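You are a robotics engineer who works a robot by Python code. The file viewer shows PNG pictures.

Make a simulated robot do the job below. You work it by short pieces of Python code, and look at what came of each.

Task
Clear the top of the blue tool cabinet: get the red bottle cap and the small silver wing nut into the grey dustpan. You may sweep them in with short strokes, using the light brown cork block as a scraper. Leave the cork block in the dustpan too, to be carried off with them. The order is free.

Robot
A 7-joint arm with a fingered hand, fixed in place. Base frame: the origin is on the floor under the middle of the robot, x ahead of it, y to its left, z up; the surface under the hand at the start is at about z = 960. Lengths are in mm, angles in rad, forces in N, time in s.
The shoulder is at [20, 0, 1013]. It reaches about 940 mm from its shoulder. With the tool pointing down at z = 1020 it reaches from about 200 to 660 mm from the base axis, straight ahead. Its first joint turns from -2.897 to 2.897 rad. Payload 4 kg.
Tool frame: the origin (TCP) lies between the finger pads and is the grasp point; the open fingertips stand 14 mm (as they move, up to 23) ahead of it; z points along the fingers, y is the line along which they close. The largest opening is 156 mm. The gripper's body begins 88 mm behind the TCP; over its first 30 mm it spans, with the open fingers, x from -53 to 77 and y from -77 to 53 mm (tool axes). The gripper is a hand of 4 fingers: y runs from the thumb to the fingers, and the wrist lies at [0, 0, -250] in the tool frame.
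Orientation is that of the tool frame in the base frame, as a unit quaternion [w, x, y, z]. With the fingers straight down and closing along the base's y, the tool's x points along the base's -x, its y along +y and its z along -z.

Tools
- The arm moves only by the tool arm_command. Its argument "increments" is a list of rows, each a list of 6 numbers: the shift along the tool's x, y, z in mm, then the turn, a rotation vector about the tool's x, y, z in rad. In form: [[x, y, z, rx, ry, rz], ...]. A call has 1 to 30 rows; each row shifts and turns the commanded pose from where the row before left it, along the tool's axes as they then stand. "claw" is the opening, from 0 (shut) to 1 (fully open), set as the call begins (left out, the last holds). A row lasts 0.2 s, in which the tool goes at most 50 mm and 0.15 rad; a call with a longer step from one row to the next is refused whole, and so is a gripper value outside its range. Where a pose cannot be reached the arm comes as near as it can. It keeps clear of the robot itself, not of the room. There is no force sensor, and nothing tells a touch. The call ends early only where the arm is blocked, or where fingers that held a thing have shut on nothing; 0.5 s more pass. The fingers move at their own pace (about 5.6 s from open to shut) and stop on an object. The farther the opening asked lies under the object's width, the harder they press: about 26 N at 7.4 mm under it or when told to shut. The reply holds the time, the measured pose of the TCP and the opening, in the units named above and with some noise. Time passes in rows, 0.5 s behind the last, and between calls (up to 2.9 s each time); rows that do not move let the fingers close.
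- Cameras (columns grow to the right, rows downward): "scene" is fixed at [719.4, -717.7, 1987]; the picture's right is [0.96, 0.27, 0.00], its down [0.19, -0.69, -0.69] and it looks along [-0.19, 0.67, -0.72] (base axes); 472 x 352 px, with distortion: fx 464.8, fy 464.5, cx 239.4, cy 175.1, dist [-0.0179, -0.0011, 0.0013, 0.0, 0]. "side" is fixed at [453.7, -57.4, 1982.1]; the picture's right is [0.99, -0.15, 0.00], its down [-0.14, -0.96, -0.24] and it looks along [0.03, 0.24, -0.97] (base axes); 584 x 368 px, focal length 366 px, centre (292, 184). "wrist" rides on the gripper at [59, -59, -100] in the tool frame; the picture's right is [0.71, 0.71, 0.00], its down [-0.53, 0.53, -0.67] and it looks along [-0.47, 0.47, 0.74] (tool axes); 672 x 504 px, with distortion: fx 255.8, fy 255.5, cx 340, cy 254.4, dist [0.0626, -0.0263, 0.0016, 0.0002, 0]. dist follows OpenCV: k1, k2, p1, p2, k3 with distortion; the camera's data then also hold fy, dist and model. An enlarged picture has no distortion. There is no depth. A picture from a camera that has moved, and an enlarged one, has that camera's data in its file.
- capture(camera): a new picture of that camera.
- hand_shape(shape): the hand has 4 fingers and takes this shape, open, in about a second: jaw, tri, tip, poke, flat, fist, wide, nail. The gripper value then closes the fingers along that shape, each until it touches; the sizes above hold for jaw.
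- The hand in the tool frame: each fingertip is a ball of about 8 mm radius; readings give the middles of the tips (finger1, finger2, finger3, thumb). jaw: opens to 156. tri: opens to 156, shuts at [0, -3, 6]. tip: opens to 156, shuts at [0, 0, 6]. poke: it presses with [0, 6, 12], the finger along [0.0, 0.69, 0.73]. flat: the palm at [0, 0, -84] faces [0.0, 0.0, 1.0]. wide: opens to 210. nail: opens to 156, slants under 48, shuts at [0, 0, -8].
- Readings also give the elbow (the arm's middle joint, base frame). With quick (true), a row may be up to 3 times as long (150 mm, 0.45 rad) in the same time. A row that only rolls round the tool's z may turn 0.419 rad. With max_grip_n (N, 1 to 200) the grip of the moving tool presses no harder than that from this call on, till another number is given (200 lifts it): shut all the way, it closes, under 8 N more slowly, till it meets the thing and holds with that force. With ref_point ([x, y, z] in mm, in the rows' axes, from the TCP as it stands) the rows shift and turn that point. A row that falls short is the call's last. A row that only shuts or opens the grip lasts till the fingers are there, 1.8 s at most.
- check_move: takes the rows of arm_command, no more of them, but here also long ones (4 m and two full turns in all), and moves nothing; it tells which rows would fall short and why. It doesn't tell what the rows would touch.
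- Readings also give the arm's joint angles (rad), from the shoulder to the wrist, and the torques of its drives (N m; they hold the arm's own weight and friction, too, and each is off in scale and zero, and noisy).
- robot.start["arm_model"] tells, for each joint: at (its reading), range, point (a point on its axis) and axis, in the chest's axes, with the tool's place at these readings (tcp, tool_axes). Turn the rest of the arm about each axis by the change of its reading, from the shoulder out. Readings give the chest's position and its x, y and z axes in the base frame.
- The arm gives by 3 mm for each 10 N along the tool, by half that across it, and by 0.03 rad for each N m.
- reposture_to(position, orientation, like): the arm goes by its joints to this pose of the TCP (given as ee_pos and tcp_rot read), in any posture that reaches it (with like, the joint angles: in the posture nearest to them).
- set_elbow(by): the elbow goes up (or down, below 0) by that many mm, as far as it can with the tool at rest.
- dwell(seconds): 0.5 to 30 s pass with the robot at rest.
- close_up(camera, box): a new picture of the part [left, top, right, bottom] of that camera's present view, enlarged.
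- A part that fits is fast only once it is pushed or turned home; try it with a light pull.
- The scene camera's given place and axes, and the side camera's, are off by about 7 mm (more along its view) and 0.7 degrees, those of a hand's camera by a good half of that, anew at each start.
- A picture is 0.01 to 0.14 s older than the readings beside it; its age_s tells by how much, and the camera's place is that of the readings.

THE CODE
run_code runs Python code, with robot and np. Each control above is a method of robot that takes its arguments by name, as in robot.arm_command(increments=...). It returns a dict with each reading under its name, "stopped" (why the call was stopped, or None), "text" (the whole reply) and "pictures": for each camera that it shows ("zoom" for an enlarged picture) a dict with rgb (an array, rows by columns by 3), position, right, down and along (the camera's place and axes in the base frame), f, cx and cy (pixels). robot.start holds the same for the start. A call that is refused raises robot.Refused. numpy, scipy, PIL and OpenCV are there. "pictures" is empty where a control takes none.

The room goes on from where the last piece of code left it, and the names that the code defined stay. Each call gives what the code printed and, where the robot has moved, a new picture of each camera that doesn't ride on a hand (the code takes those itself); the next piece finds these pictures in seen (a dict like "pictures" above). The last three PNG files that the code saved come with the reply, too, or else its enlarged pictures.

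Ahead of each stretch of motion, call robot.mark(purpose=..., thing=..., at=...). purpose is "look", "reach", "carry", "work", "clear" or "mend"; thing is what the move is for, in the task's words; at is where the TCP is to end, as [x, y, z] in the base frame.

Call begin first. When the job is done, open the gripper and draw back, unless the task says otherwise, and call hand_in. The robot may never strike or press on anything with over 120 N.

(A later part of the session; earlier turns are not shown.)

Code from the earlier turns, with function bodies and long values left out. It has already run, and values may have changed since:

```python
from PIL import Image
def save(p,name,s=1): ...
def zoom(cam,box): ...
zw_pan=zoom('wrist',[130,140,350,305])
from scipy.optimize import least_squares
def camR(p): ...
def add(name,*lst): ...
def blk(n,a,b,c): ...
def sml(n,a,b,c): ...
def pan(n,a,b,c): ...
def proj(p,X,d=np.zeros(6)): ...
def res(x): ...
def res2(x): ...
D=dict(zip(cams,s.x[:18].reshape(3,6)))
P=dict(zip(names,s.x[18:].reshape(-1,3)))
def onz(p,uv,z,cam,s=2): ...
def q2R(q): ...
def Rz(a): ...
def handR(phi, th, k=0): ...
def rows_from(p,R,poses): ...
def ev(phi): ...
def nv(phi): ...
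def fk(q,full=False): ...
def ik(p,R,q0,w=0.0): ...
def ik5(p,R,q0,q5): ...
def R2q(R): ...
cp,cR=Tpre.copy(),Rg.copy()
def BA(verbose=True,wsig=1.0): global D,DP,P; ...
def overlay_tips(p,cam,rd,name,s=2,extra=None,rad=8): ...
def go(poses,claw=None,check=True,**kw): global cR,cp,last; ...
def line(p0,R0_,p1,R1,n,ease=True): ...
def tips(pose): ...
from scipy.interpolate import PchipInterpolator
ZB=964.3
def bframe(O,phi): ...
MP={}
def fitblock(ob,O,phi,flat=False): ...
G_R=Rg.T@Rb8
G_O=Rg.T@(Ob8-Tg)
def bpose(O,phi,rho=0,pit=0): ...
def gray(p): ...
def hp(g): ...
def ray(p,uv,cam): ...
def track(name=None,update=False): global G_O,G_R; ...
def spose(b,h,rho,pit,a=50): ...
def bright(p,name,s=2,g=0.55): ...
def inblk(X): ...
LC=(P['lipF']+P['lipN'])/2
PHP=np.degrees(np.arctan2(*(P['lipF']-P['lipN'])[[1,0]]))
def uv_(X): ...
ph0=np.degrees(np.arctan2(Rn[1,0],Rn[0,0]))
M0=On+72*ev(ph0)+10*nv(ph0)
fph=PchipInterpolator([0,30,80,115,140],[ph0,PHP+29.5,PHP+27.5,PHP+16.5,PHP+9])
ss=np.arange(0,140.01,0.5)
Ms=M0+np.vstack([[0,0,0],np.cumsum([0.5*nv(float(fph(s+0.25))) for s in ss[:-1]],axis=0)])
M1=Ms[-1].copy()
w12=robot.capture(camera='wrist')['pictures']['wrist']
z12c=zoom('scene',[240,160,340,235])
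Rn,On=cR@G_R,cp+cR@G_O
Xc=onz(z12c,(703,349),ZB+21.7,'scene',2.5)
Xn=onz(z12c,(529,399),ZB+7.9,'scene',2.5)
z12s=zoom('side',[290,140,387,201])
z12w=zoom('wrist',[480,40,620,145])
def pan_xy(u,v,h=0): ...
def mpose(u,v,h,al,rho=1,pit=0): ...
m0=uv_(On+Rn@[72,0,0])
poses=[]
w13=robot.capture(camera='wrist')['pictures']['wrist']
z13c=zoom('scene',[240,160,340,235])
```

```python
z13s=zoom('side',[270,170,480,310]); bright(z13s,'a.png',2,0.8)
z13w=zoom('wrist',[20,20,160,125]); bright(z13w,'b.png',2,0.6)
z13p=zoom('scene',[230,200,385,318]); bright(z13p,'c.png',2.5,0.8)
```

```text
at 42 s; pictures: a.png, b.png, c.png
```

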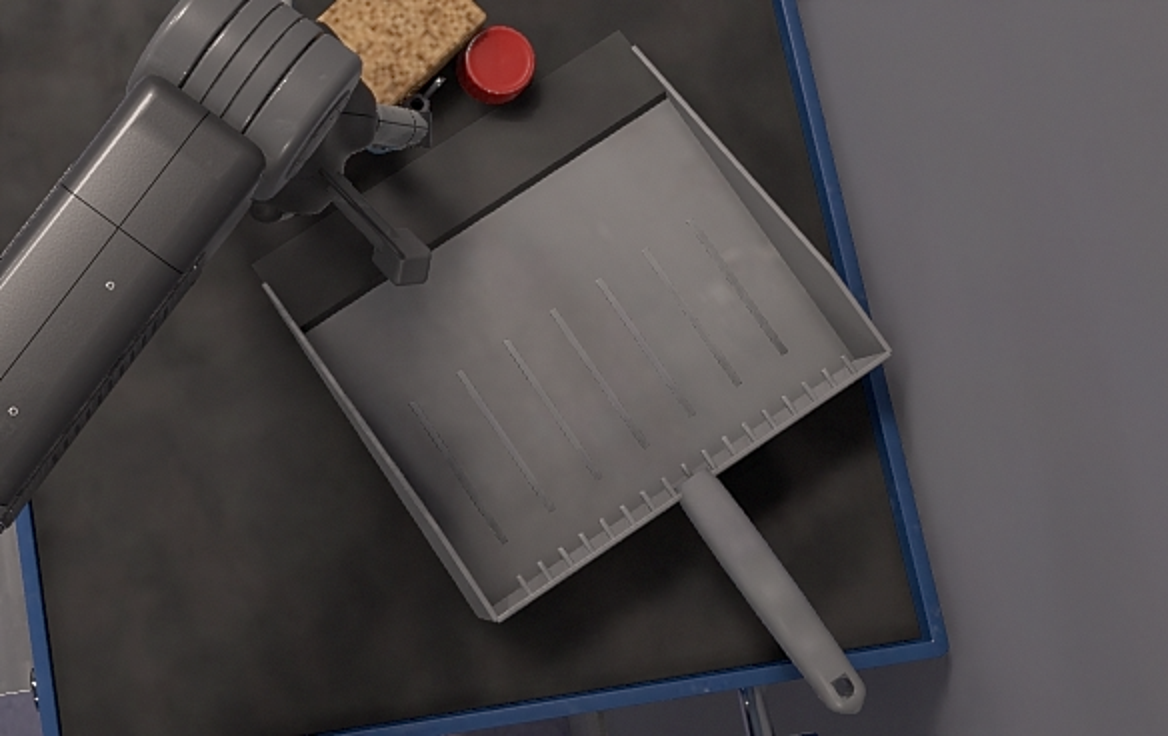

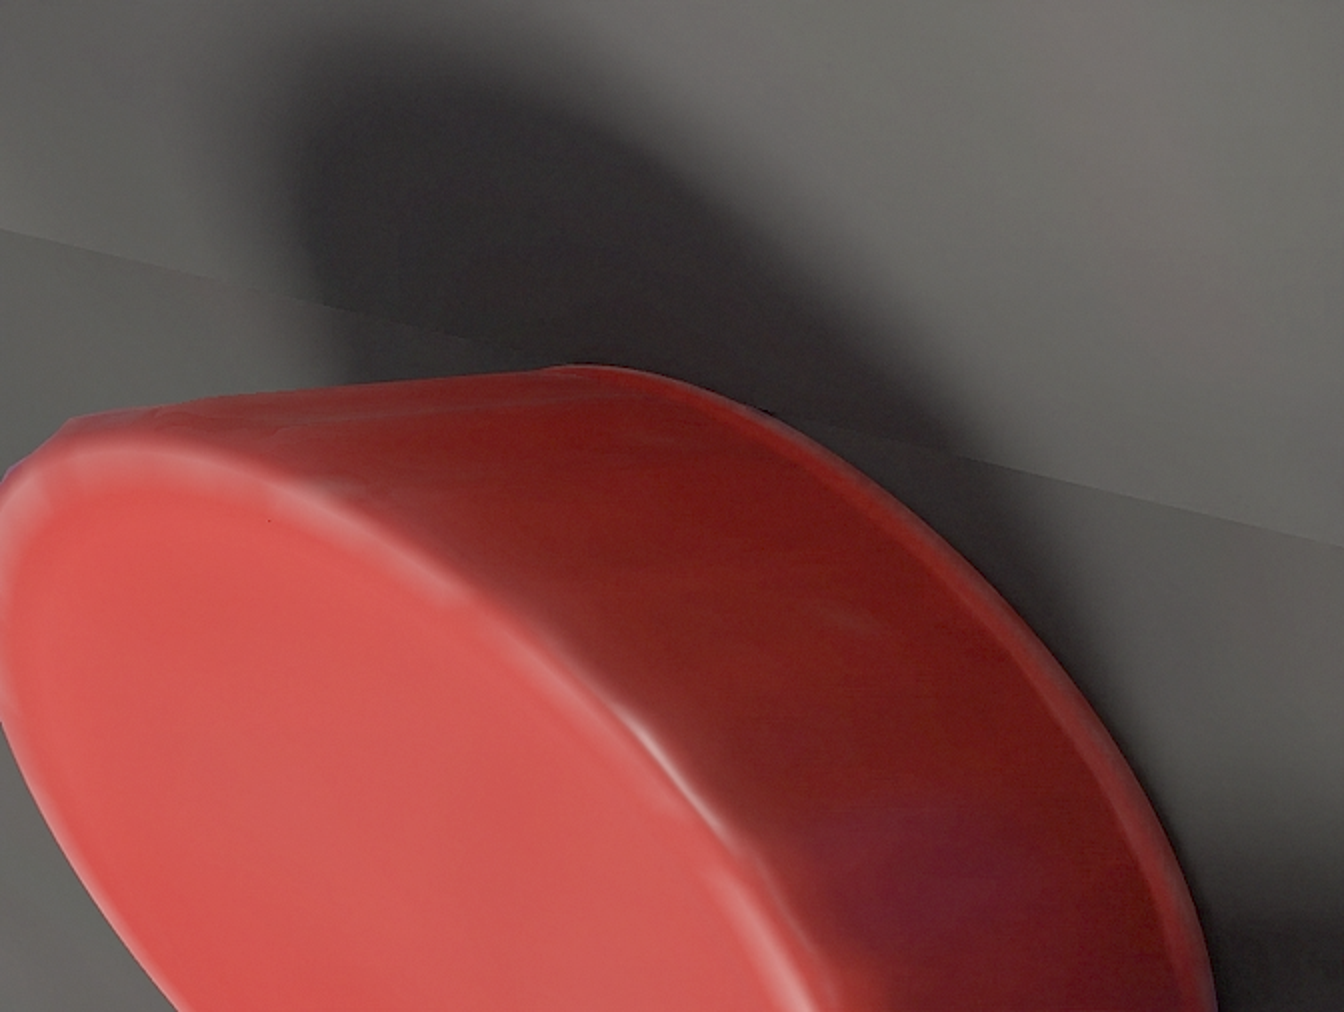

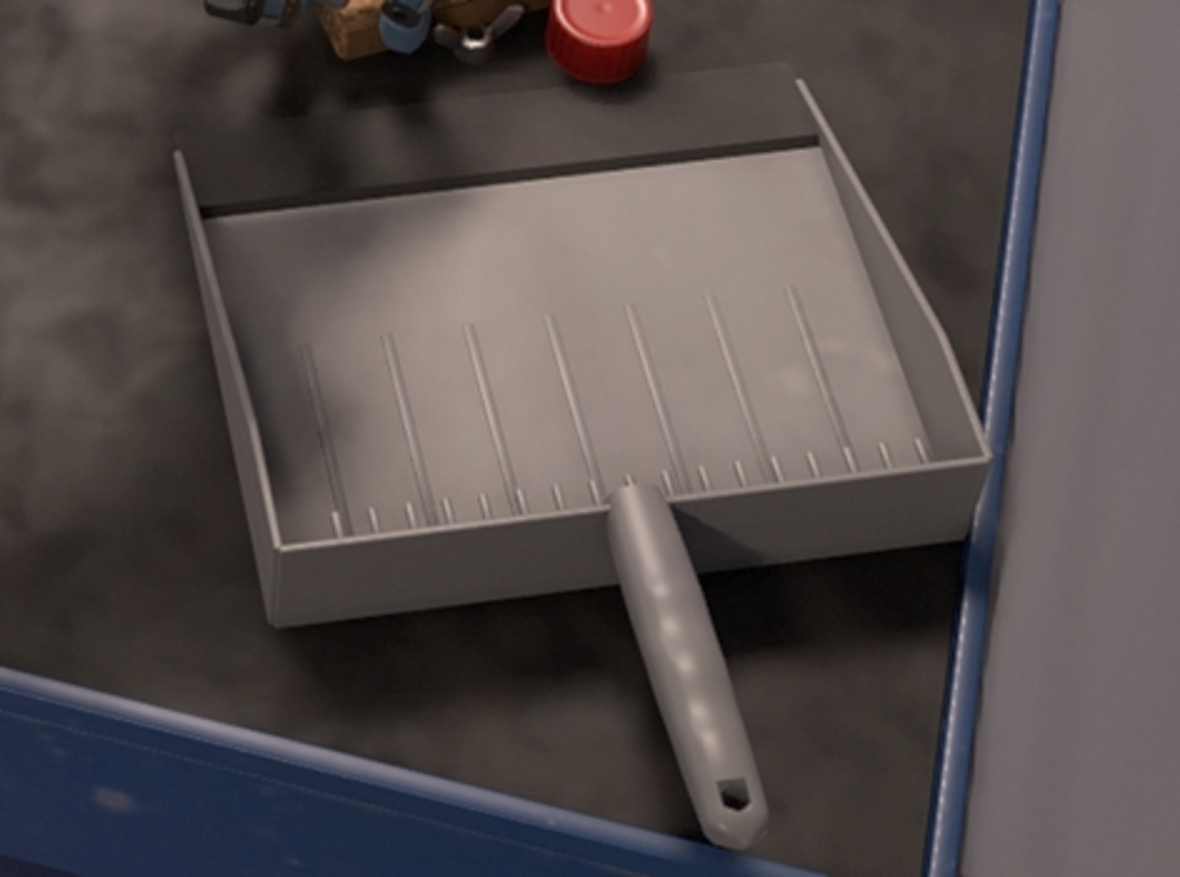

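```python
PL={n:uv_(P[n]) for n in P if n in ['lipF','lipN','wtF','wtN','backF','backN','hole','crestF','footF'] or n.startswith('rib')}
LC0,PHP0=LC.copy(),PHP
def fitpan(ob,update=True):
    global LC,PHP
    W=np.array([onz(p,uv,P[n][2],cam,s)[:2] for cam,n,p,s,uv in ob]); L=np.array([PL[o[1]] for o in ob])
    f=lambda x:(x[:2]+L[:,:1]*ev(x[2])[:2]+L[:,1:2]*nv(x[2])[:2]-W).ravel()
    s=least_squares(f,np.r_[LC[:2],PHP]); c=np.r_[s.x[:2],ZB]; ph=s.x[2]
    print('lip centre',c,'heading',ph,'turn',ph-PHP0,'rms',np.sqrt(np.mean(s.fun**2)))
    for v in (0,107,160): d=c+v*nv(ph)-LC0-v*nv(PHP0); print(' shift at v',v,d[:2],np.linalg.norm(d[:2]))
    if update: LC,PHP=c,ph
fitpan([('side',n,z13s,2,uv) for n,uv in dict(lipF=(620,31),lipN=(251,265),wtF=(635,47),wtN=(264,285),backF=(889,353),backN=(499,621),hole=(843,686)).items()]+[('scene',n,z13p,2.5,uv) for n,uv in dict(wtF=(800,81),wtN=(177,153),backF=(990,459),backN=(279,548),hole=(734,793)).items()])
print('far back corner',pan_xy(121,214),'rim',onz(z13s,(775,2),ZB,'side'),onz(z13s,(920,638),ZB,'side'),'near rim',onz(z13s,(400,725),ZB+10,'side'),'near back corner',pan_xy(-121,214))
Xc=onz(z13c,(818,480),ZB+21.7,'scene',2.5); Xn=onz(z13c,(616,521),ZB+7.9,'scene',2.5)
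track(update=True); Rn,On=cR@G_R,cp+cR@G_O
print('cap',Xc,inblk(Xc),uv_(Xc),'nut',Xn,inblk(Xn),uv_(Xn),'O',uv_(On),'far',uv_(On+Rn@[108.5,0,0]))
z13q=zoom('scene',[275,180,335,225]); bright(z13q,'a.png',2.5,0.6)
z13x=zoom('wrist',[50,30,130,90]); bright(z13x,'b.png',2,0.4)
```

```text
lip centre [639.86 127.04 964.3 ] heading 23.989592997944197 turn -7.196828506127293 rms 0.42760887508273476
 shift at v 0 [ 25.26 -20.83] 32.7428613800715
 shift at v 107 [ 13.35 -27.05] 30.171258457424823
 shift at v 160 [  7.46 -30.14] 31.044851885816396
far back corner [837.42 -19.28 964.3 ] rim [837.81 178.76 964.3 ] [ 834.15 -160.8   964.3 ] near rim [ 564.04 -161.47  974.3 ] near back corner [ 616.32 -117.67  964.3 ]
block in hand: shift [ 0.11  1.02 -0.6 ] turn [ 0.01 -0.9  -1.62] n 120 med res 0.11350844671679283
cap [677.21 164.91 986.  ] [99.97 20.76] [ 49.52 -19.41  21.7 ] nut [631.19 150.62 972.2 ] [53.84  6.82] [  1.66 -25.07   7.9 ] O [-52.55 -22.36   2.67] far [ 54.28 -41.34   3.48]
at 42 s; pictures: a.png, b.png
```

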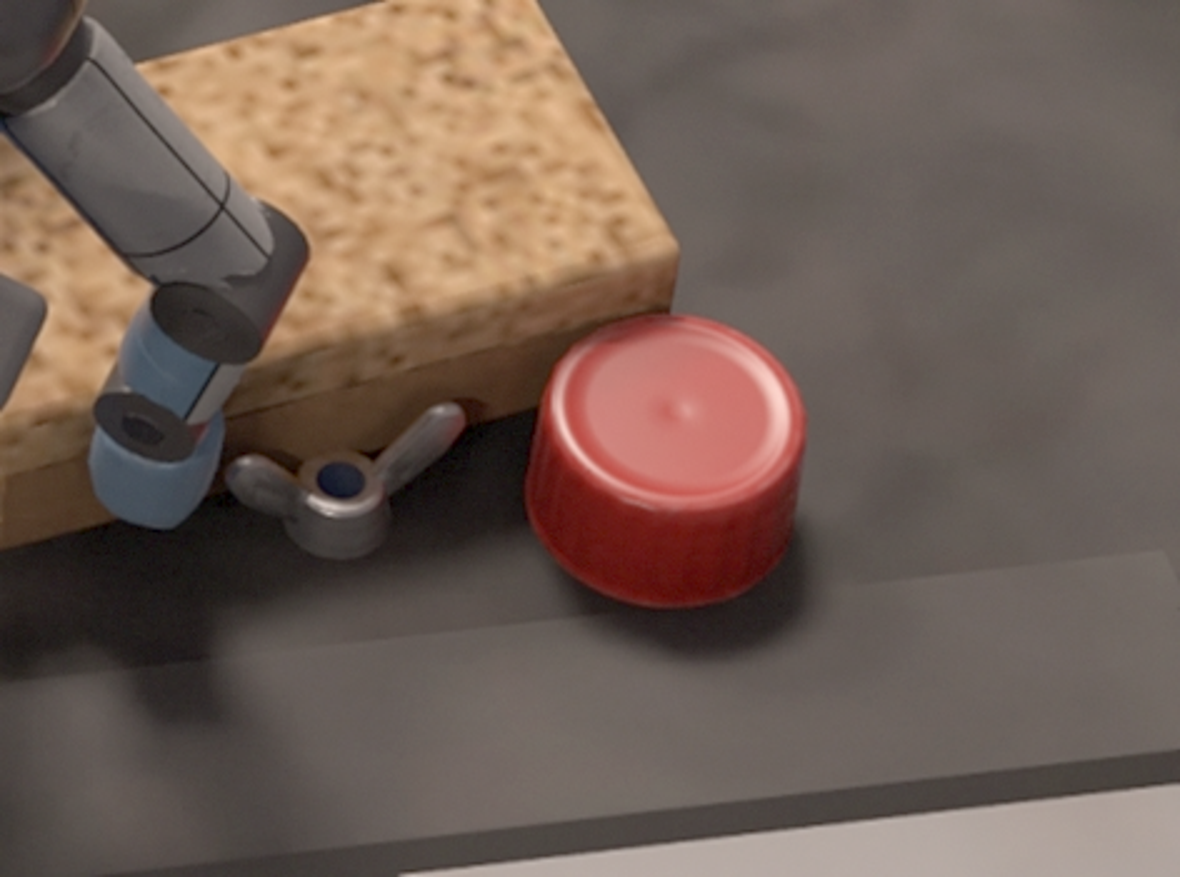

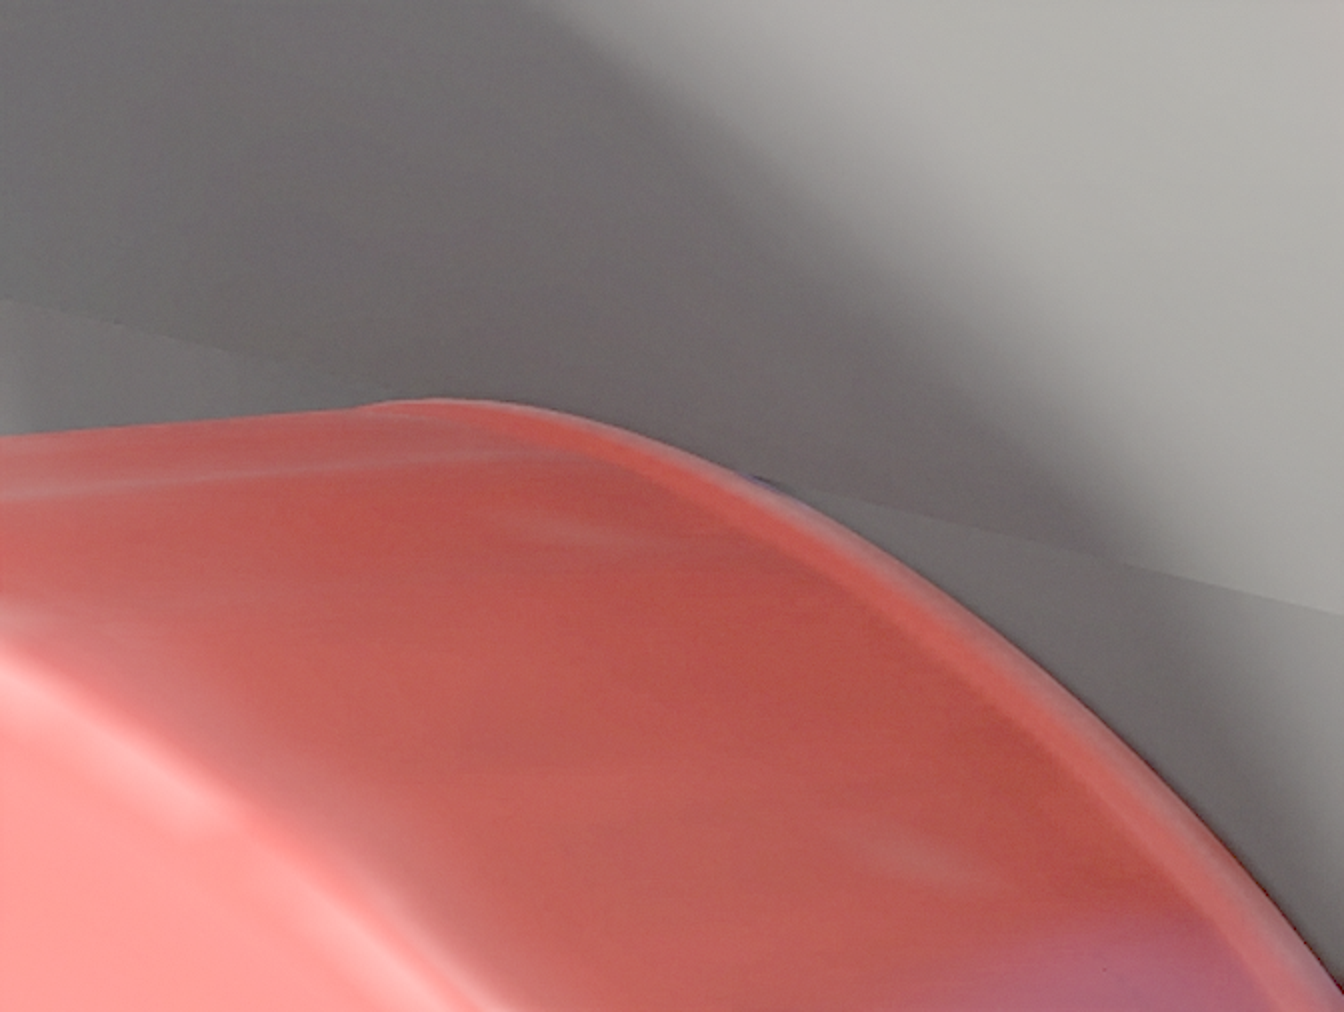

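```python
def cpose(u,v,h,al,rho,pit=0,a=98.5):
    ph=PHP+al; return bpose(pan_xy(u,v,h)-a*ev(ph),ph,rho,pit)
uc,vc=uv_(Xc)[:2]; vf=vc-20.5; AL=-3
poses=[cpose(uc-2,vf-8,3.3,8,0),cpose(uc-0.5,vf-22,3.5,2.5,-1.2),cpose(uc+1,vf-32,3.4,-2,-2),cpose(uc+1,vf-34,3.2,AL,-2),cpose(uc+1,vf-34,3.1,AL,-2),cpose(uc+1,vf+14,3.1,AL,-2)]
robot.mark(purpose='work',thing='red bottle cap',at=[float(v) for v in poses[-1][0]])
go(poses)
track()
w14=robot.capture(camera='wrist')['pictures']['wrist']; bright(w14,'w.png',2,0.7)
z14c=zoom('scene',[245,170,345,245]); bright(z14c,'b.png',2.5,0.7)
for n in ['wtF','wtN']: print(n,2.5*proj(z14c,pan_xy(*PL[n]),D['scene']))
```

```text
time: 43.6
ee_pos: [559.2, 159.2, 981.7]
tcp_rot: [0.081, -0.54, 0.837, -0.035]
finger_gap: 55.5
shape: jaw
fingertips: [[-1.6, -8.2, 1.5], [-9.0, -0.7, 0.2], [-47.4, 4.1, 6.3], [-0.3, -51.0, 4.8]]
joint angles: [0.538, 0.78, 1.326, 1.475, 2.278, -1.328, 1.234]
joint torques: [0.68, -20.17, 8.43, -4.46, -0.21, 0.33, 0.09]
elbow: [239.9, -90.0, 1239.1]
joints allow a turn about the tool's z of: [1.92, -4.363]
chest position: [0.6, -0.1, 1013.5]
chest axes: [[1.0, 0.0, 0.0], [0.0, 1.0, 0.0], [0.0, 0.0, 1.0]]
stopped None cmd [560.34 159.61 982.49] err [-1.14 -0.41 -0.79] [ 0.01 -0.01  0.08]
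block in hand: shift [ 0.37  1.36 -1.09] turn [ 0.16 -2.03 -2.13] n 120 med res 0.1424505914844474
wtF [1068.43  479.2 ]
wtN [ 87.57 591.08]
at 44 s; pictures: scene, side, w.png, b.png
```

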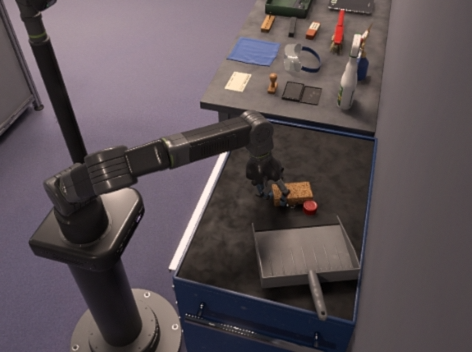

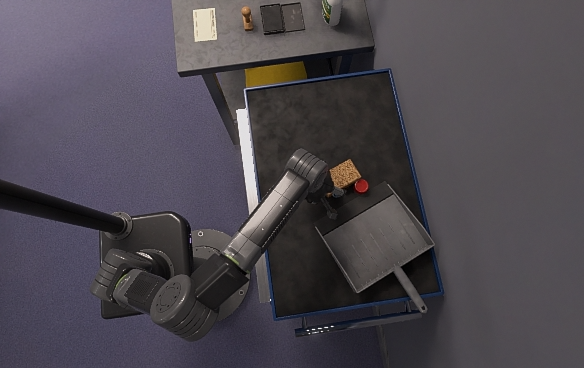

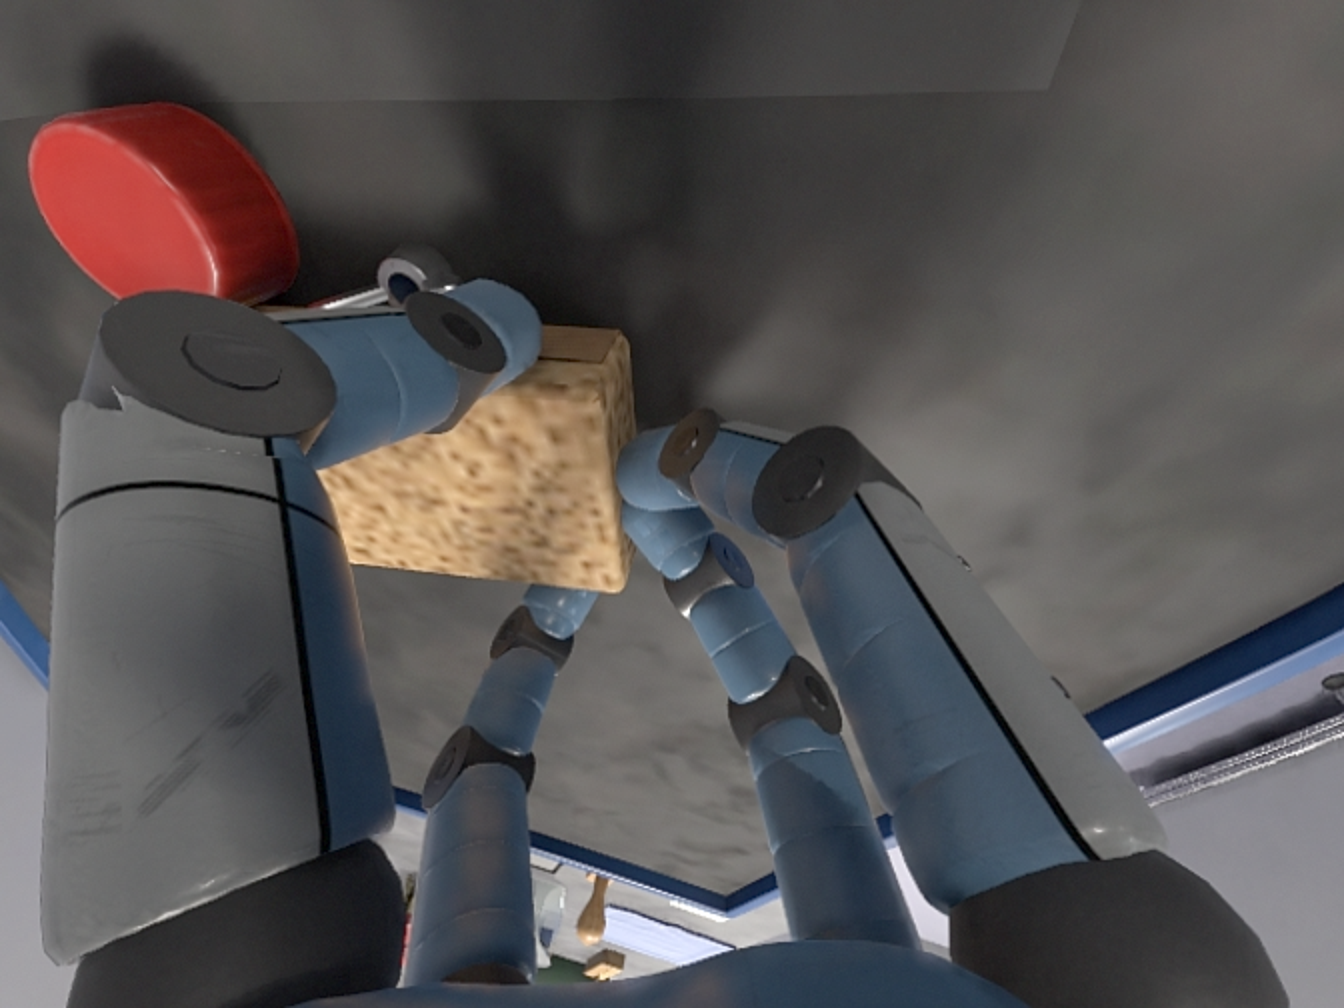

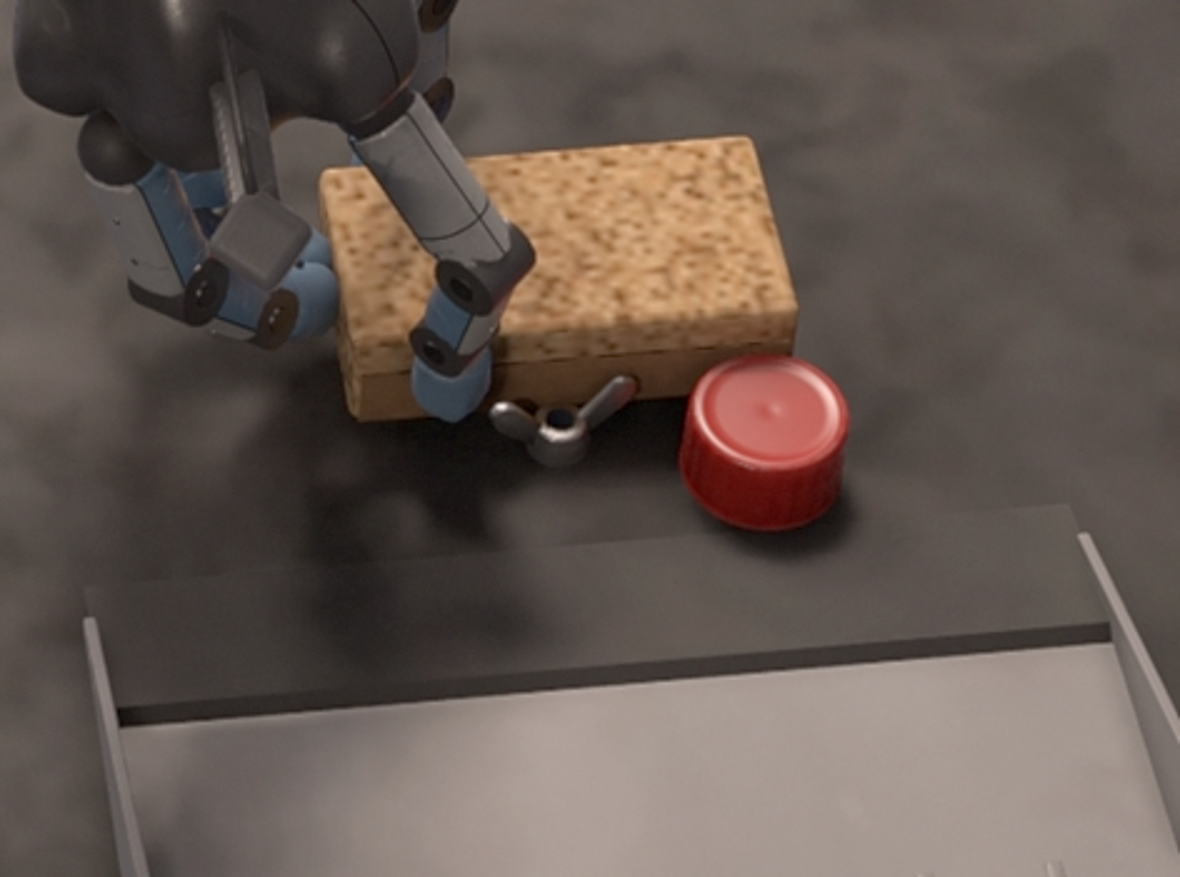

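```python
z14s=zoom('side',[270,170,480,310]); bright(z14s,'a.png',2,0.8)
z14x=zoom('wrist',[35,20,147,104]); bright(z14x,'b.png',2,0.45)
z14t=zoom('side',[305,155,402,216]); bright(z14t,'c.png',2,0.7)
```

```text
at 44 s; pictures: a.png, b.png, c.png
```

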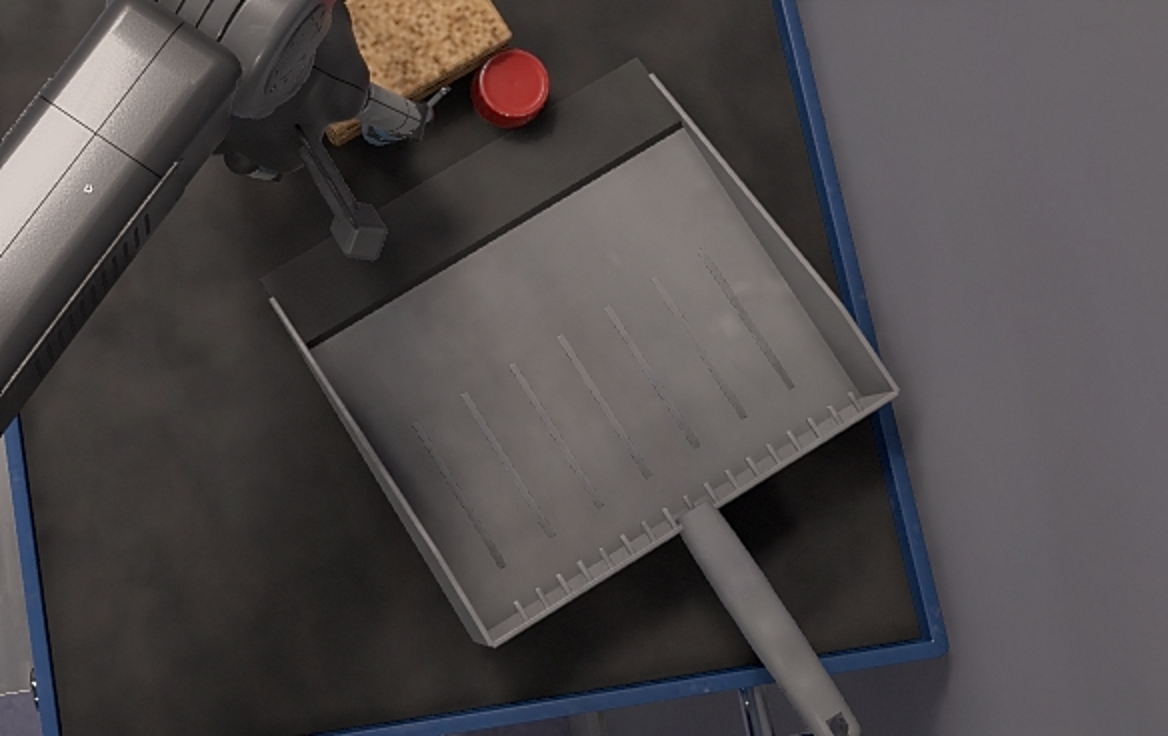

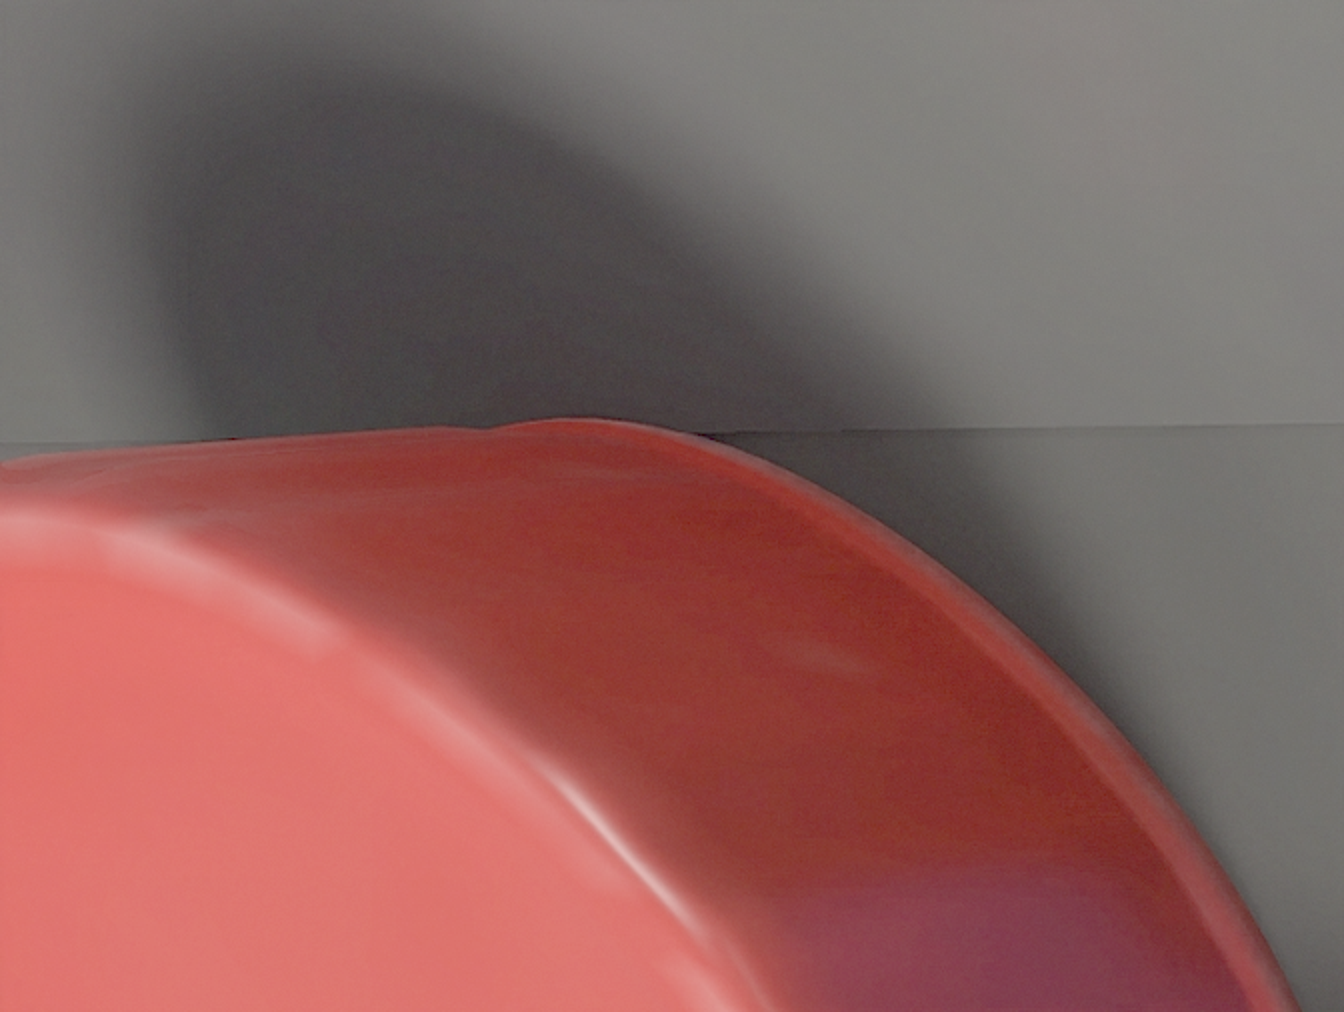

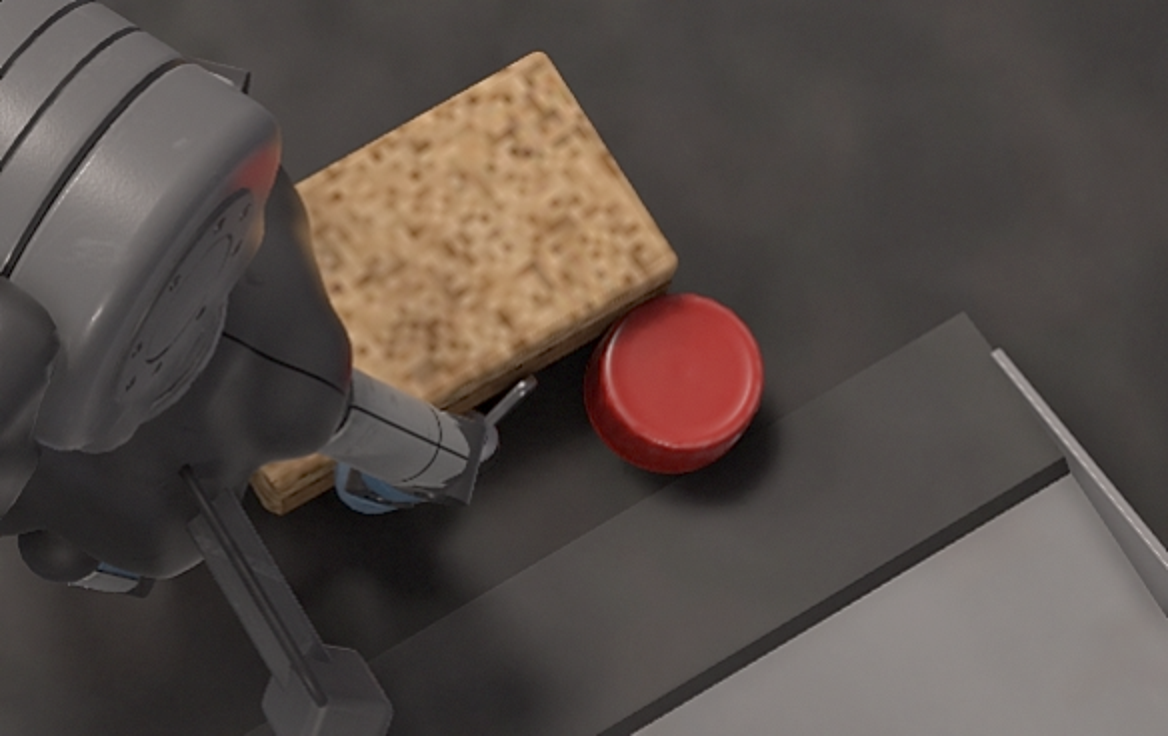

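```python
fitpan([('side',n,z14s,2,uv) for n,uv in dict(lipF=(637,57),lipN=(260,278),wtF=(652,75),wtN=(271,298),backF=(897,393),backN=(493,645),hole=(837,723)).items()]+[('scene',n,z14c,2.5,uv) for n,uv in dict(wtF=(1084,536),wtN=(90,621)).items()]+[('side','lipF',z14t,2,(964,312)),('side','wtF',z14t,2,(996,352))])
print('far back corner',pan_xy(121,214),'near back corner',pan_xy(-121,214))
Xc=onz(z14c,(769,408),ZB+21.7,'scene',2.5); Xn=onz(z14c,(559,418),ZB+7.9,'scene',2.5); print(Xc,onz(z14t,(682,370),ZB+21.7,'side'))
track(update=True); Rn,On=cR@G_R,cp+cR@G_O
print('cap',Xc,inblk(Xc),uv_(Xc),'nut',Xn,inblk(Xn),uv_(Xn),'O',uv_(On),'far',uv_(On+Rn@[108.5,0,0]))
ob=[('scene',n,z14c,2.5,uv) for n,uv in dict(A=(320,171),B=(355,340),C=(798,304),D=(750,136),Bb=(360,423)).items()]+[('side',n,z14t,2,uv) for n,uv in dict(C=(679,262),D=(541,50),B=(271,486)).items()]
fitblock(ob,On,20.5)
print([uv_(onz(z14x,uv,ZB,'wrist')) for uv in [(20,442),(760,431),(1330,423),(580,417)]])
```

```text
lip centre [644.46 115.02 964.3 ] heading 21.769064851699618 turn -9.417356652371872 rms 0.3621855933866527
 shift at v 0 [ 29.85 -32.86] 44.39197511502191
 shift at v 107 [ 14.13 -40.69] 43.07080940078687
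 shift at v 160 [  6.34 -44.57] 45.015932739094595
far back corner [836.19 -38.84 964.3 ] near back corner [ 611.45 -128.59  964.3 ]
[681.81 151.35 986.  ] [681.79 151.17 986.  ]
block in hand: shift [ 0.38  1.36 -1.1 ] turn [ 0.16 -2.03 -2.13] n 120 med res 0.1388916074772908
cap [681.81 151.35 986.  ] [97.2  20.37] [ 48.17 -19.88  21.7 ] nut [632.42 146.35 972.2 ] [49.19  7.74] [  0.44 -33.56   7.9 ] O [-48.57 -42.38   2.59] far [ 59.88 -40.01   4.75]
O [583.08 134.03 969.76] rot [-3.47 -0.83  0.24] rms 0.32367597199363135 bottom corners h [5.5, 7.0, 3.4, 1.8]
[array([74.26, -0.9 ,  0.  ]), array([40.72, -0.89,  0.  ]), array([16.78, -0.89,  0.  ]), array([48.24, -0.4 ,  0.  ])]
at 44 s; pictures: 129_zoom.png
```

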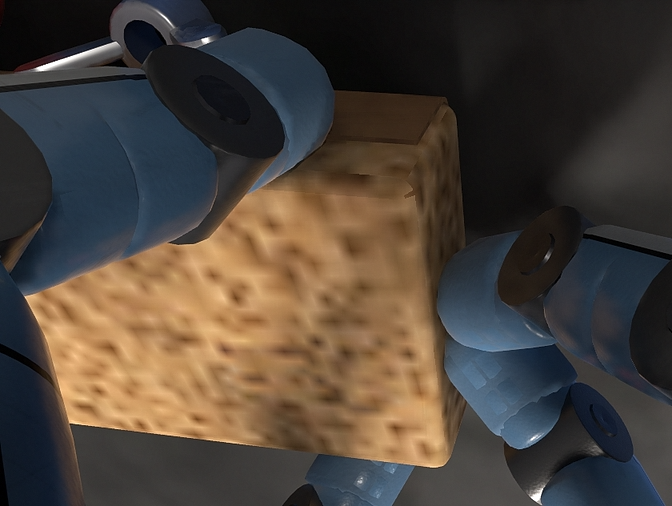

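```python
im=np.asarray(zw_pan['rgb']).astype(float).mean(2)
crop=np.asarray(zw_pan['rgb'])[130:160,515:565]
Image.fromarray(np.clip(crop.astype(float)*2.5,0,255).astype(np.uint8)).resize((1000,600),Image.NEAREST).save('a.png')
for x in range(527,553,2):
    col=im[134:152,x]; bg=np.linspace(col[:3].mean(),col[-3:].mean(),len(col)); print(x,np.round(col).astype(int),round(float(((bg-col)/bg).sum()),2))
X=P['lipN']; print('px per mm of height',proj(zw_pan,X+[0,0,1],D['wrist'])-proj(zw_pan,X,D['wrist']))
z14y=zoom('wrist',[470,0,582,84]); bright(z14y,'b.png',2,0.6)
z14z=zoom('scene',[235,205,285,243]); bright(z14z,'c.png',2.5,0.6)
```

```text
527 [49 46 46 44 56 43 17 22 62 57 61 68 67 66 67 67 66 67] 1.04
529 [51 49 49 48 47 54 10 13 61 75 66 68 67 66 66 67 67 67] 1.12
531 [50 51 50 50 49 53 43  0 38 83 65 69 68 68 66 66 66 67] 0.89
533 [51 53 51 52 48 52 57  3 32 76 68 68 67 67 66 67 67 67] 1.01
535 [54 53 52 52 51 52 57 33 12 68 72 66 68 68 66 66 68 67] 0.94
537 [51 54 52 53 51 50 56 50  0 55 77 67 68 67 68 67 67 66] 0.94
539 [53 53 52 52 53 50 49 58 20 33 76 70 68 68 67 69 69 67] 1.07
541 [53 52 53 52 52 51 48 56 41 15 72 70 70 69 67 68 68 67] 1.01
543 [54 54 53 52 53 52 51 50 59 12 60 72 69 68 68 67 67 66] 0.98
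545 [53 52 52 53 53 50 52 52 59 35 44 73 68 67 68 67 67 66] 0.7
547 [54 52 53 54 52 53 53 52 52 56 19 77 67 69 67 66 67 67] 0.82
549 [55 54 53 53 53 52 51 53 53 53 36 66 72 72 72 70 70 64] 0.79
551 [53 54 53 53 53 53 52 53 52 52 50 53 52 50 48 50 50 52] 0.0
px per mm of height [-0.16  0.95]
at 44 s; pictures: a.png, b.png, c.png
```

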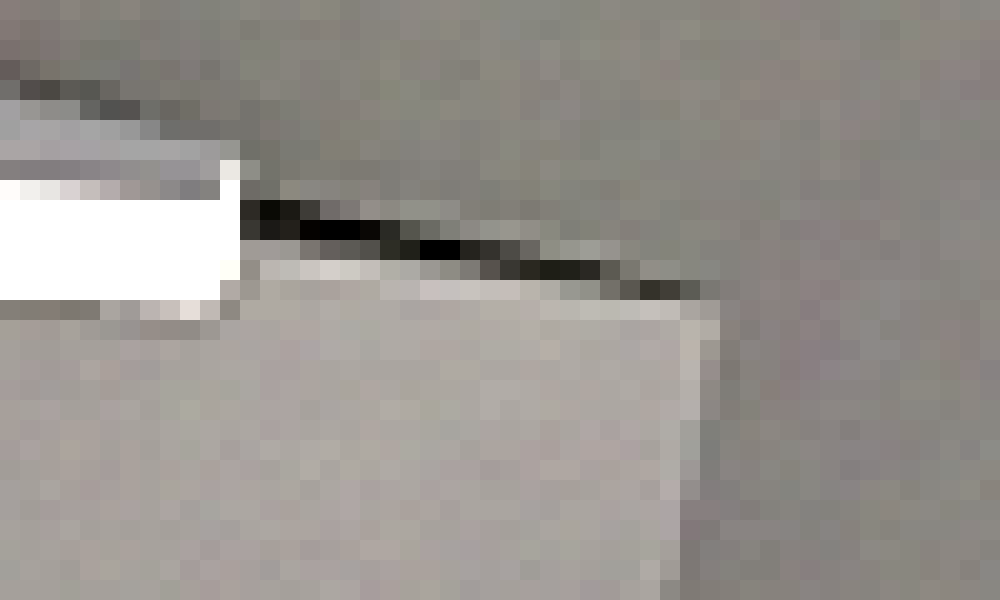

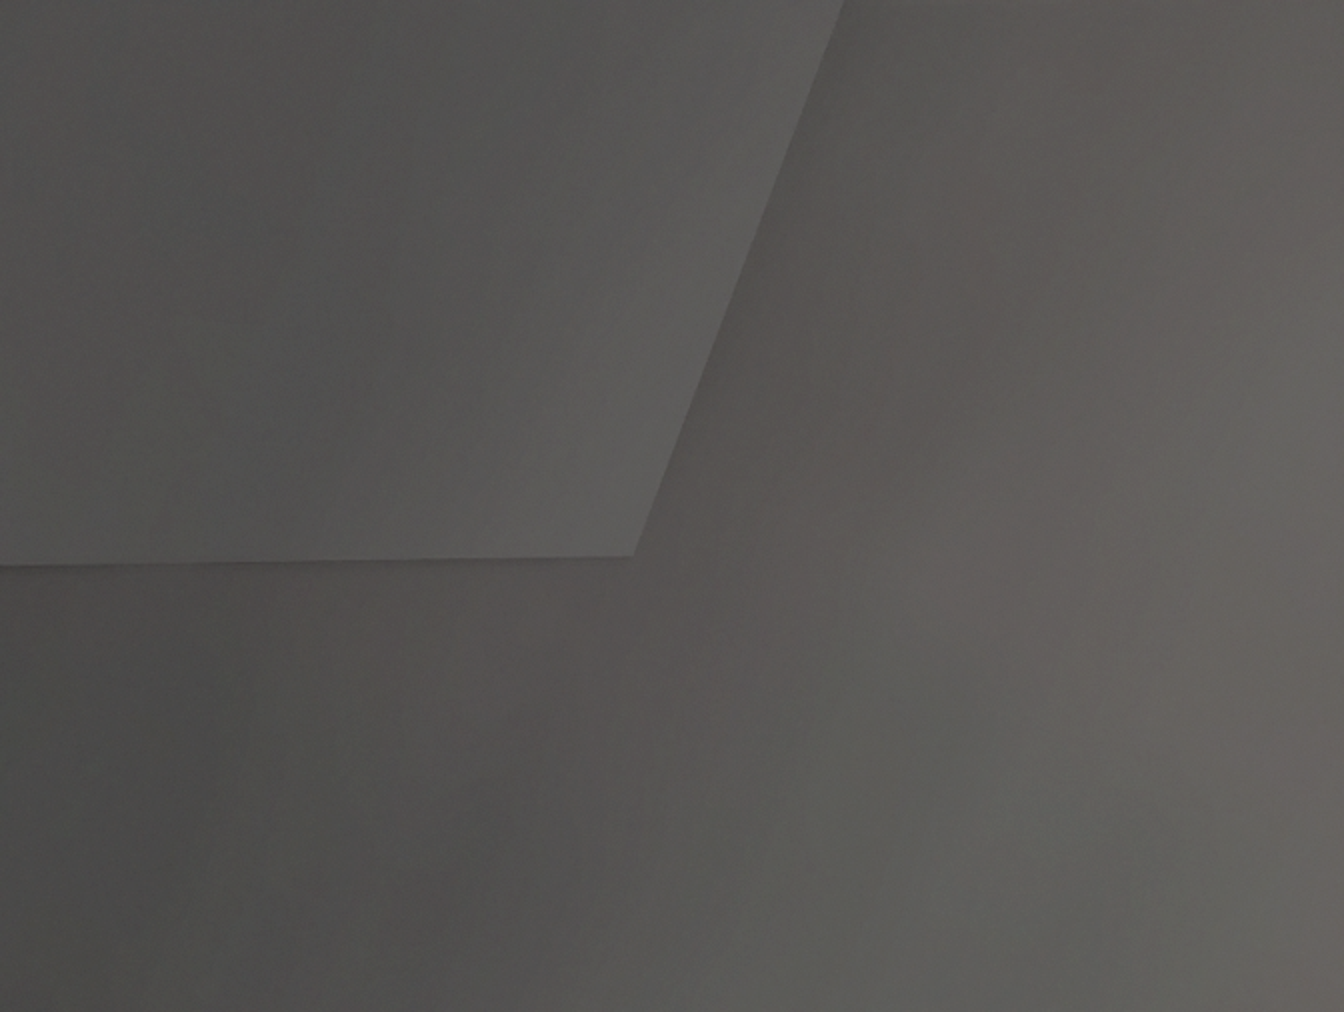

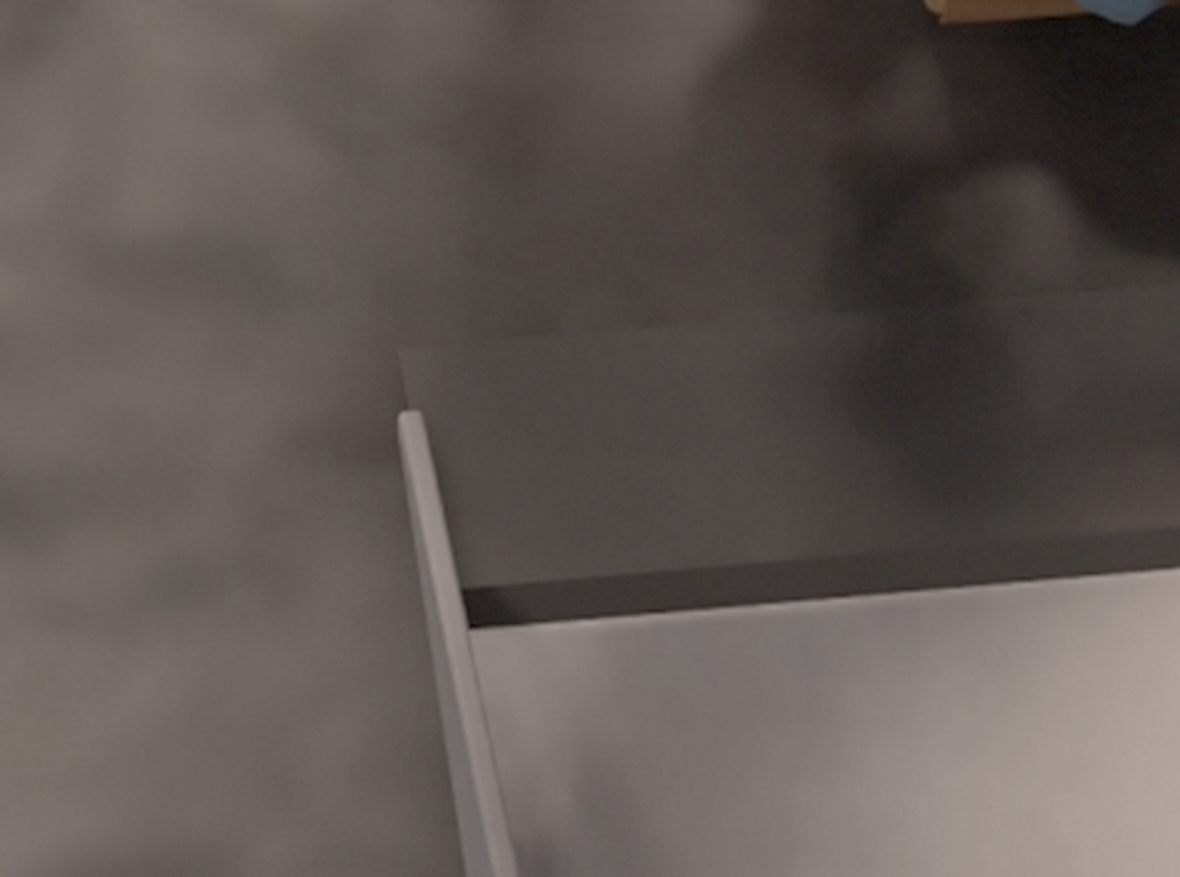

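```python
def opose(u,v,h,al=0,rho=0,pit=0): return bpose(pan_xy(u,v,h),PHP+al,rho,pit)
way=[(-48.5,-46,5,-1,-2,-0.8),(-48.5,-49,15,-0.5,-2,-0.4),(-48,-46,27,0,-2,0),(-48,-30,33,0,-2,0),(-47,0,34,0,-2,0),(-46,38,34,0,-2,0),(-45,74,32,0,-2.5,0),(-44,100,26,0,-3,0),(-44,112,18,0,-3,0),(-44,115,11,0,-3,0),(-44,115,7.5,0,-3,0),(-44,113,6.5,0,-3,0),(-44,108,6.5,0,-3,0),(-44,102,6.5,0,-3,0),(-44,95,6.5,0,-3,0),(-44,90,6.5,0,-3,0),(-44,87.5,6.5,0,-3,0)]
poses=[opose(*w) for w in way]
robot.mark(purpose='mend',thing='grey dustpan',at=[float(v) for v in poses[-1][0]])
go(poses)
track()
z15s=zoom('side',[270,160,480,300]); bright(z15s,'a.png',2,0.8)
z15c=zoom('scene',[235,170,375,275]); bright(z15c,'b.png',2.5,0.7)
w15=robot.capture(camera='wrist')['pictures']['wrist']; bright(w15,'w.png',2,0.7)
```

```text
time: 47.3
ee_pos: [613.2, 42.3, 986.9]
tcp_rot: [0.071, -0.549, 0.832, -0.041]
finger_gap: 55.8
shape: jaw
fingertips: [[-2.7, -7.8, -0.2], [-9.0, -0.7, 0.2], [-47.4, 4.1, 6.3], [-0.3, -51.0, 4.8]]
joint angles: [0.644, 0.866, 1.295, 1.293, 2.241, -1.405, 0.951]
joint torques: [0.56, -21.81, 8.66, -3.57, 0.16, 0.29, 0.05]
elbow: [245.4, -119.7, 1215.9]
joints allow a turn about the tool's z of: [2.269, -4.014]
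chest position: [0.6, -0.1, 1013.5]
chest axes: [[1.0, 0.0, 0.0], [0.0, 1.0, 0.0], [0.0, 0.0, 1.0]]
stopped None cmd [612.42  40.58 986.05] err [0.78 1.72 0.85] [ 0.22 -0.08 -0.08]
block in hand: shift [ 0.47  1.55 -1.18] turn [ 0.34 -2.26 -2.36] n 120 med res 0.16945340220937055
at 47 s; pictures: scene, side, a.png, b.png, w.png
```

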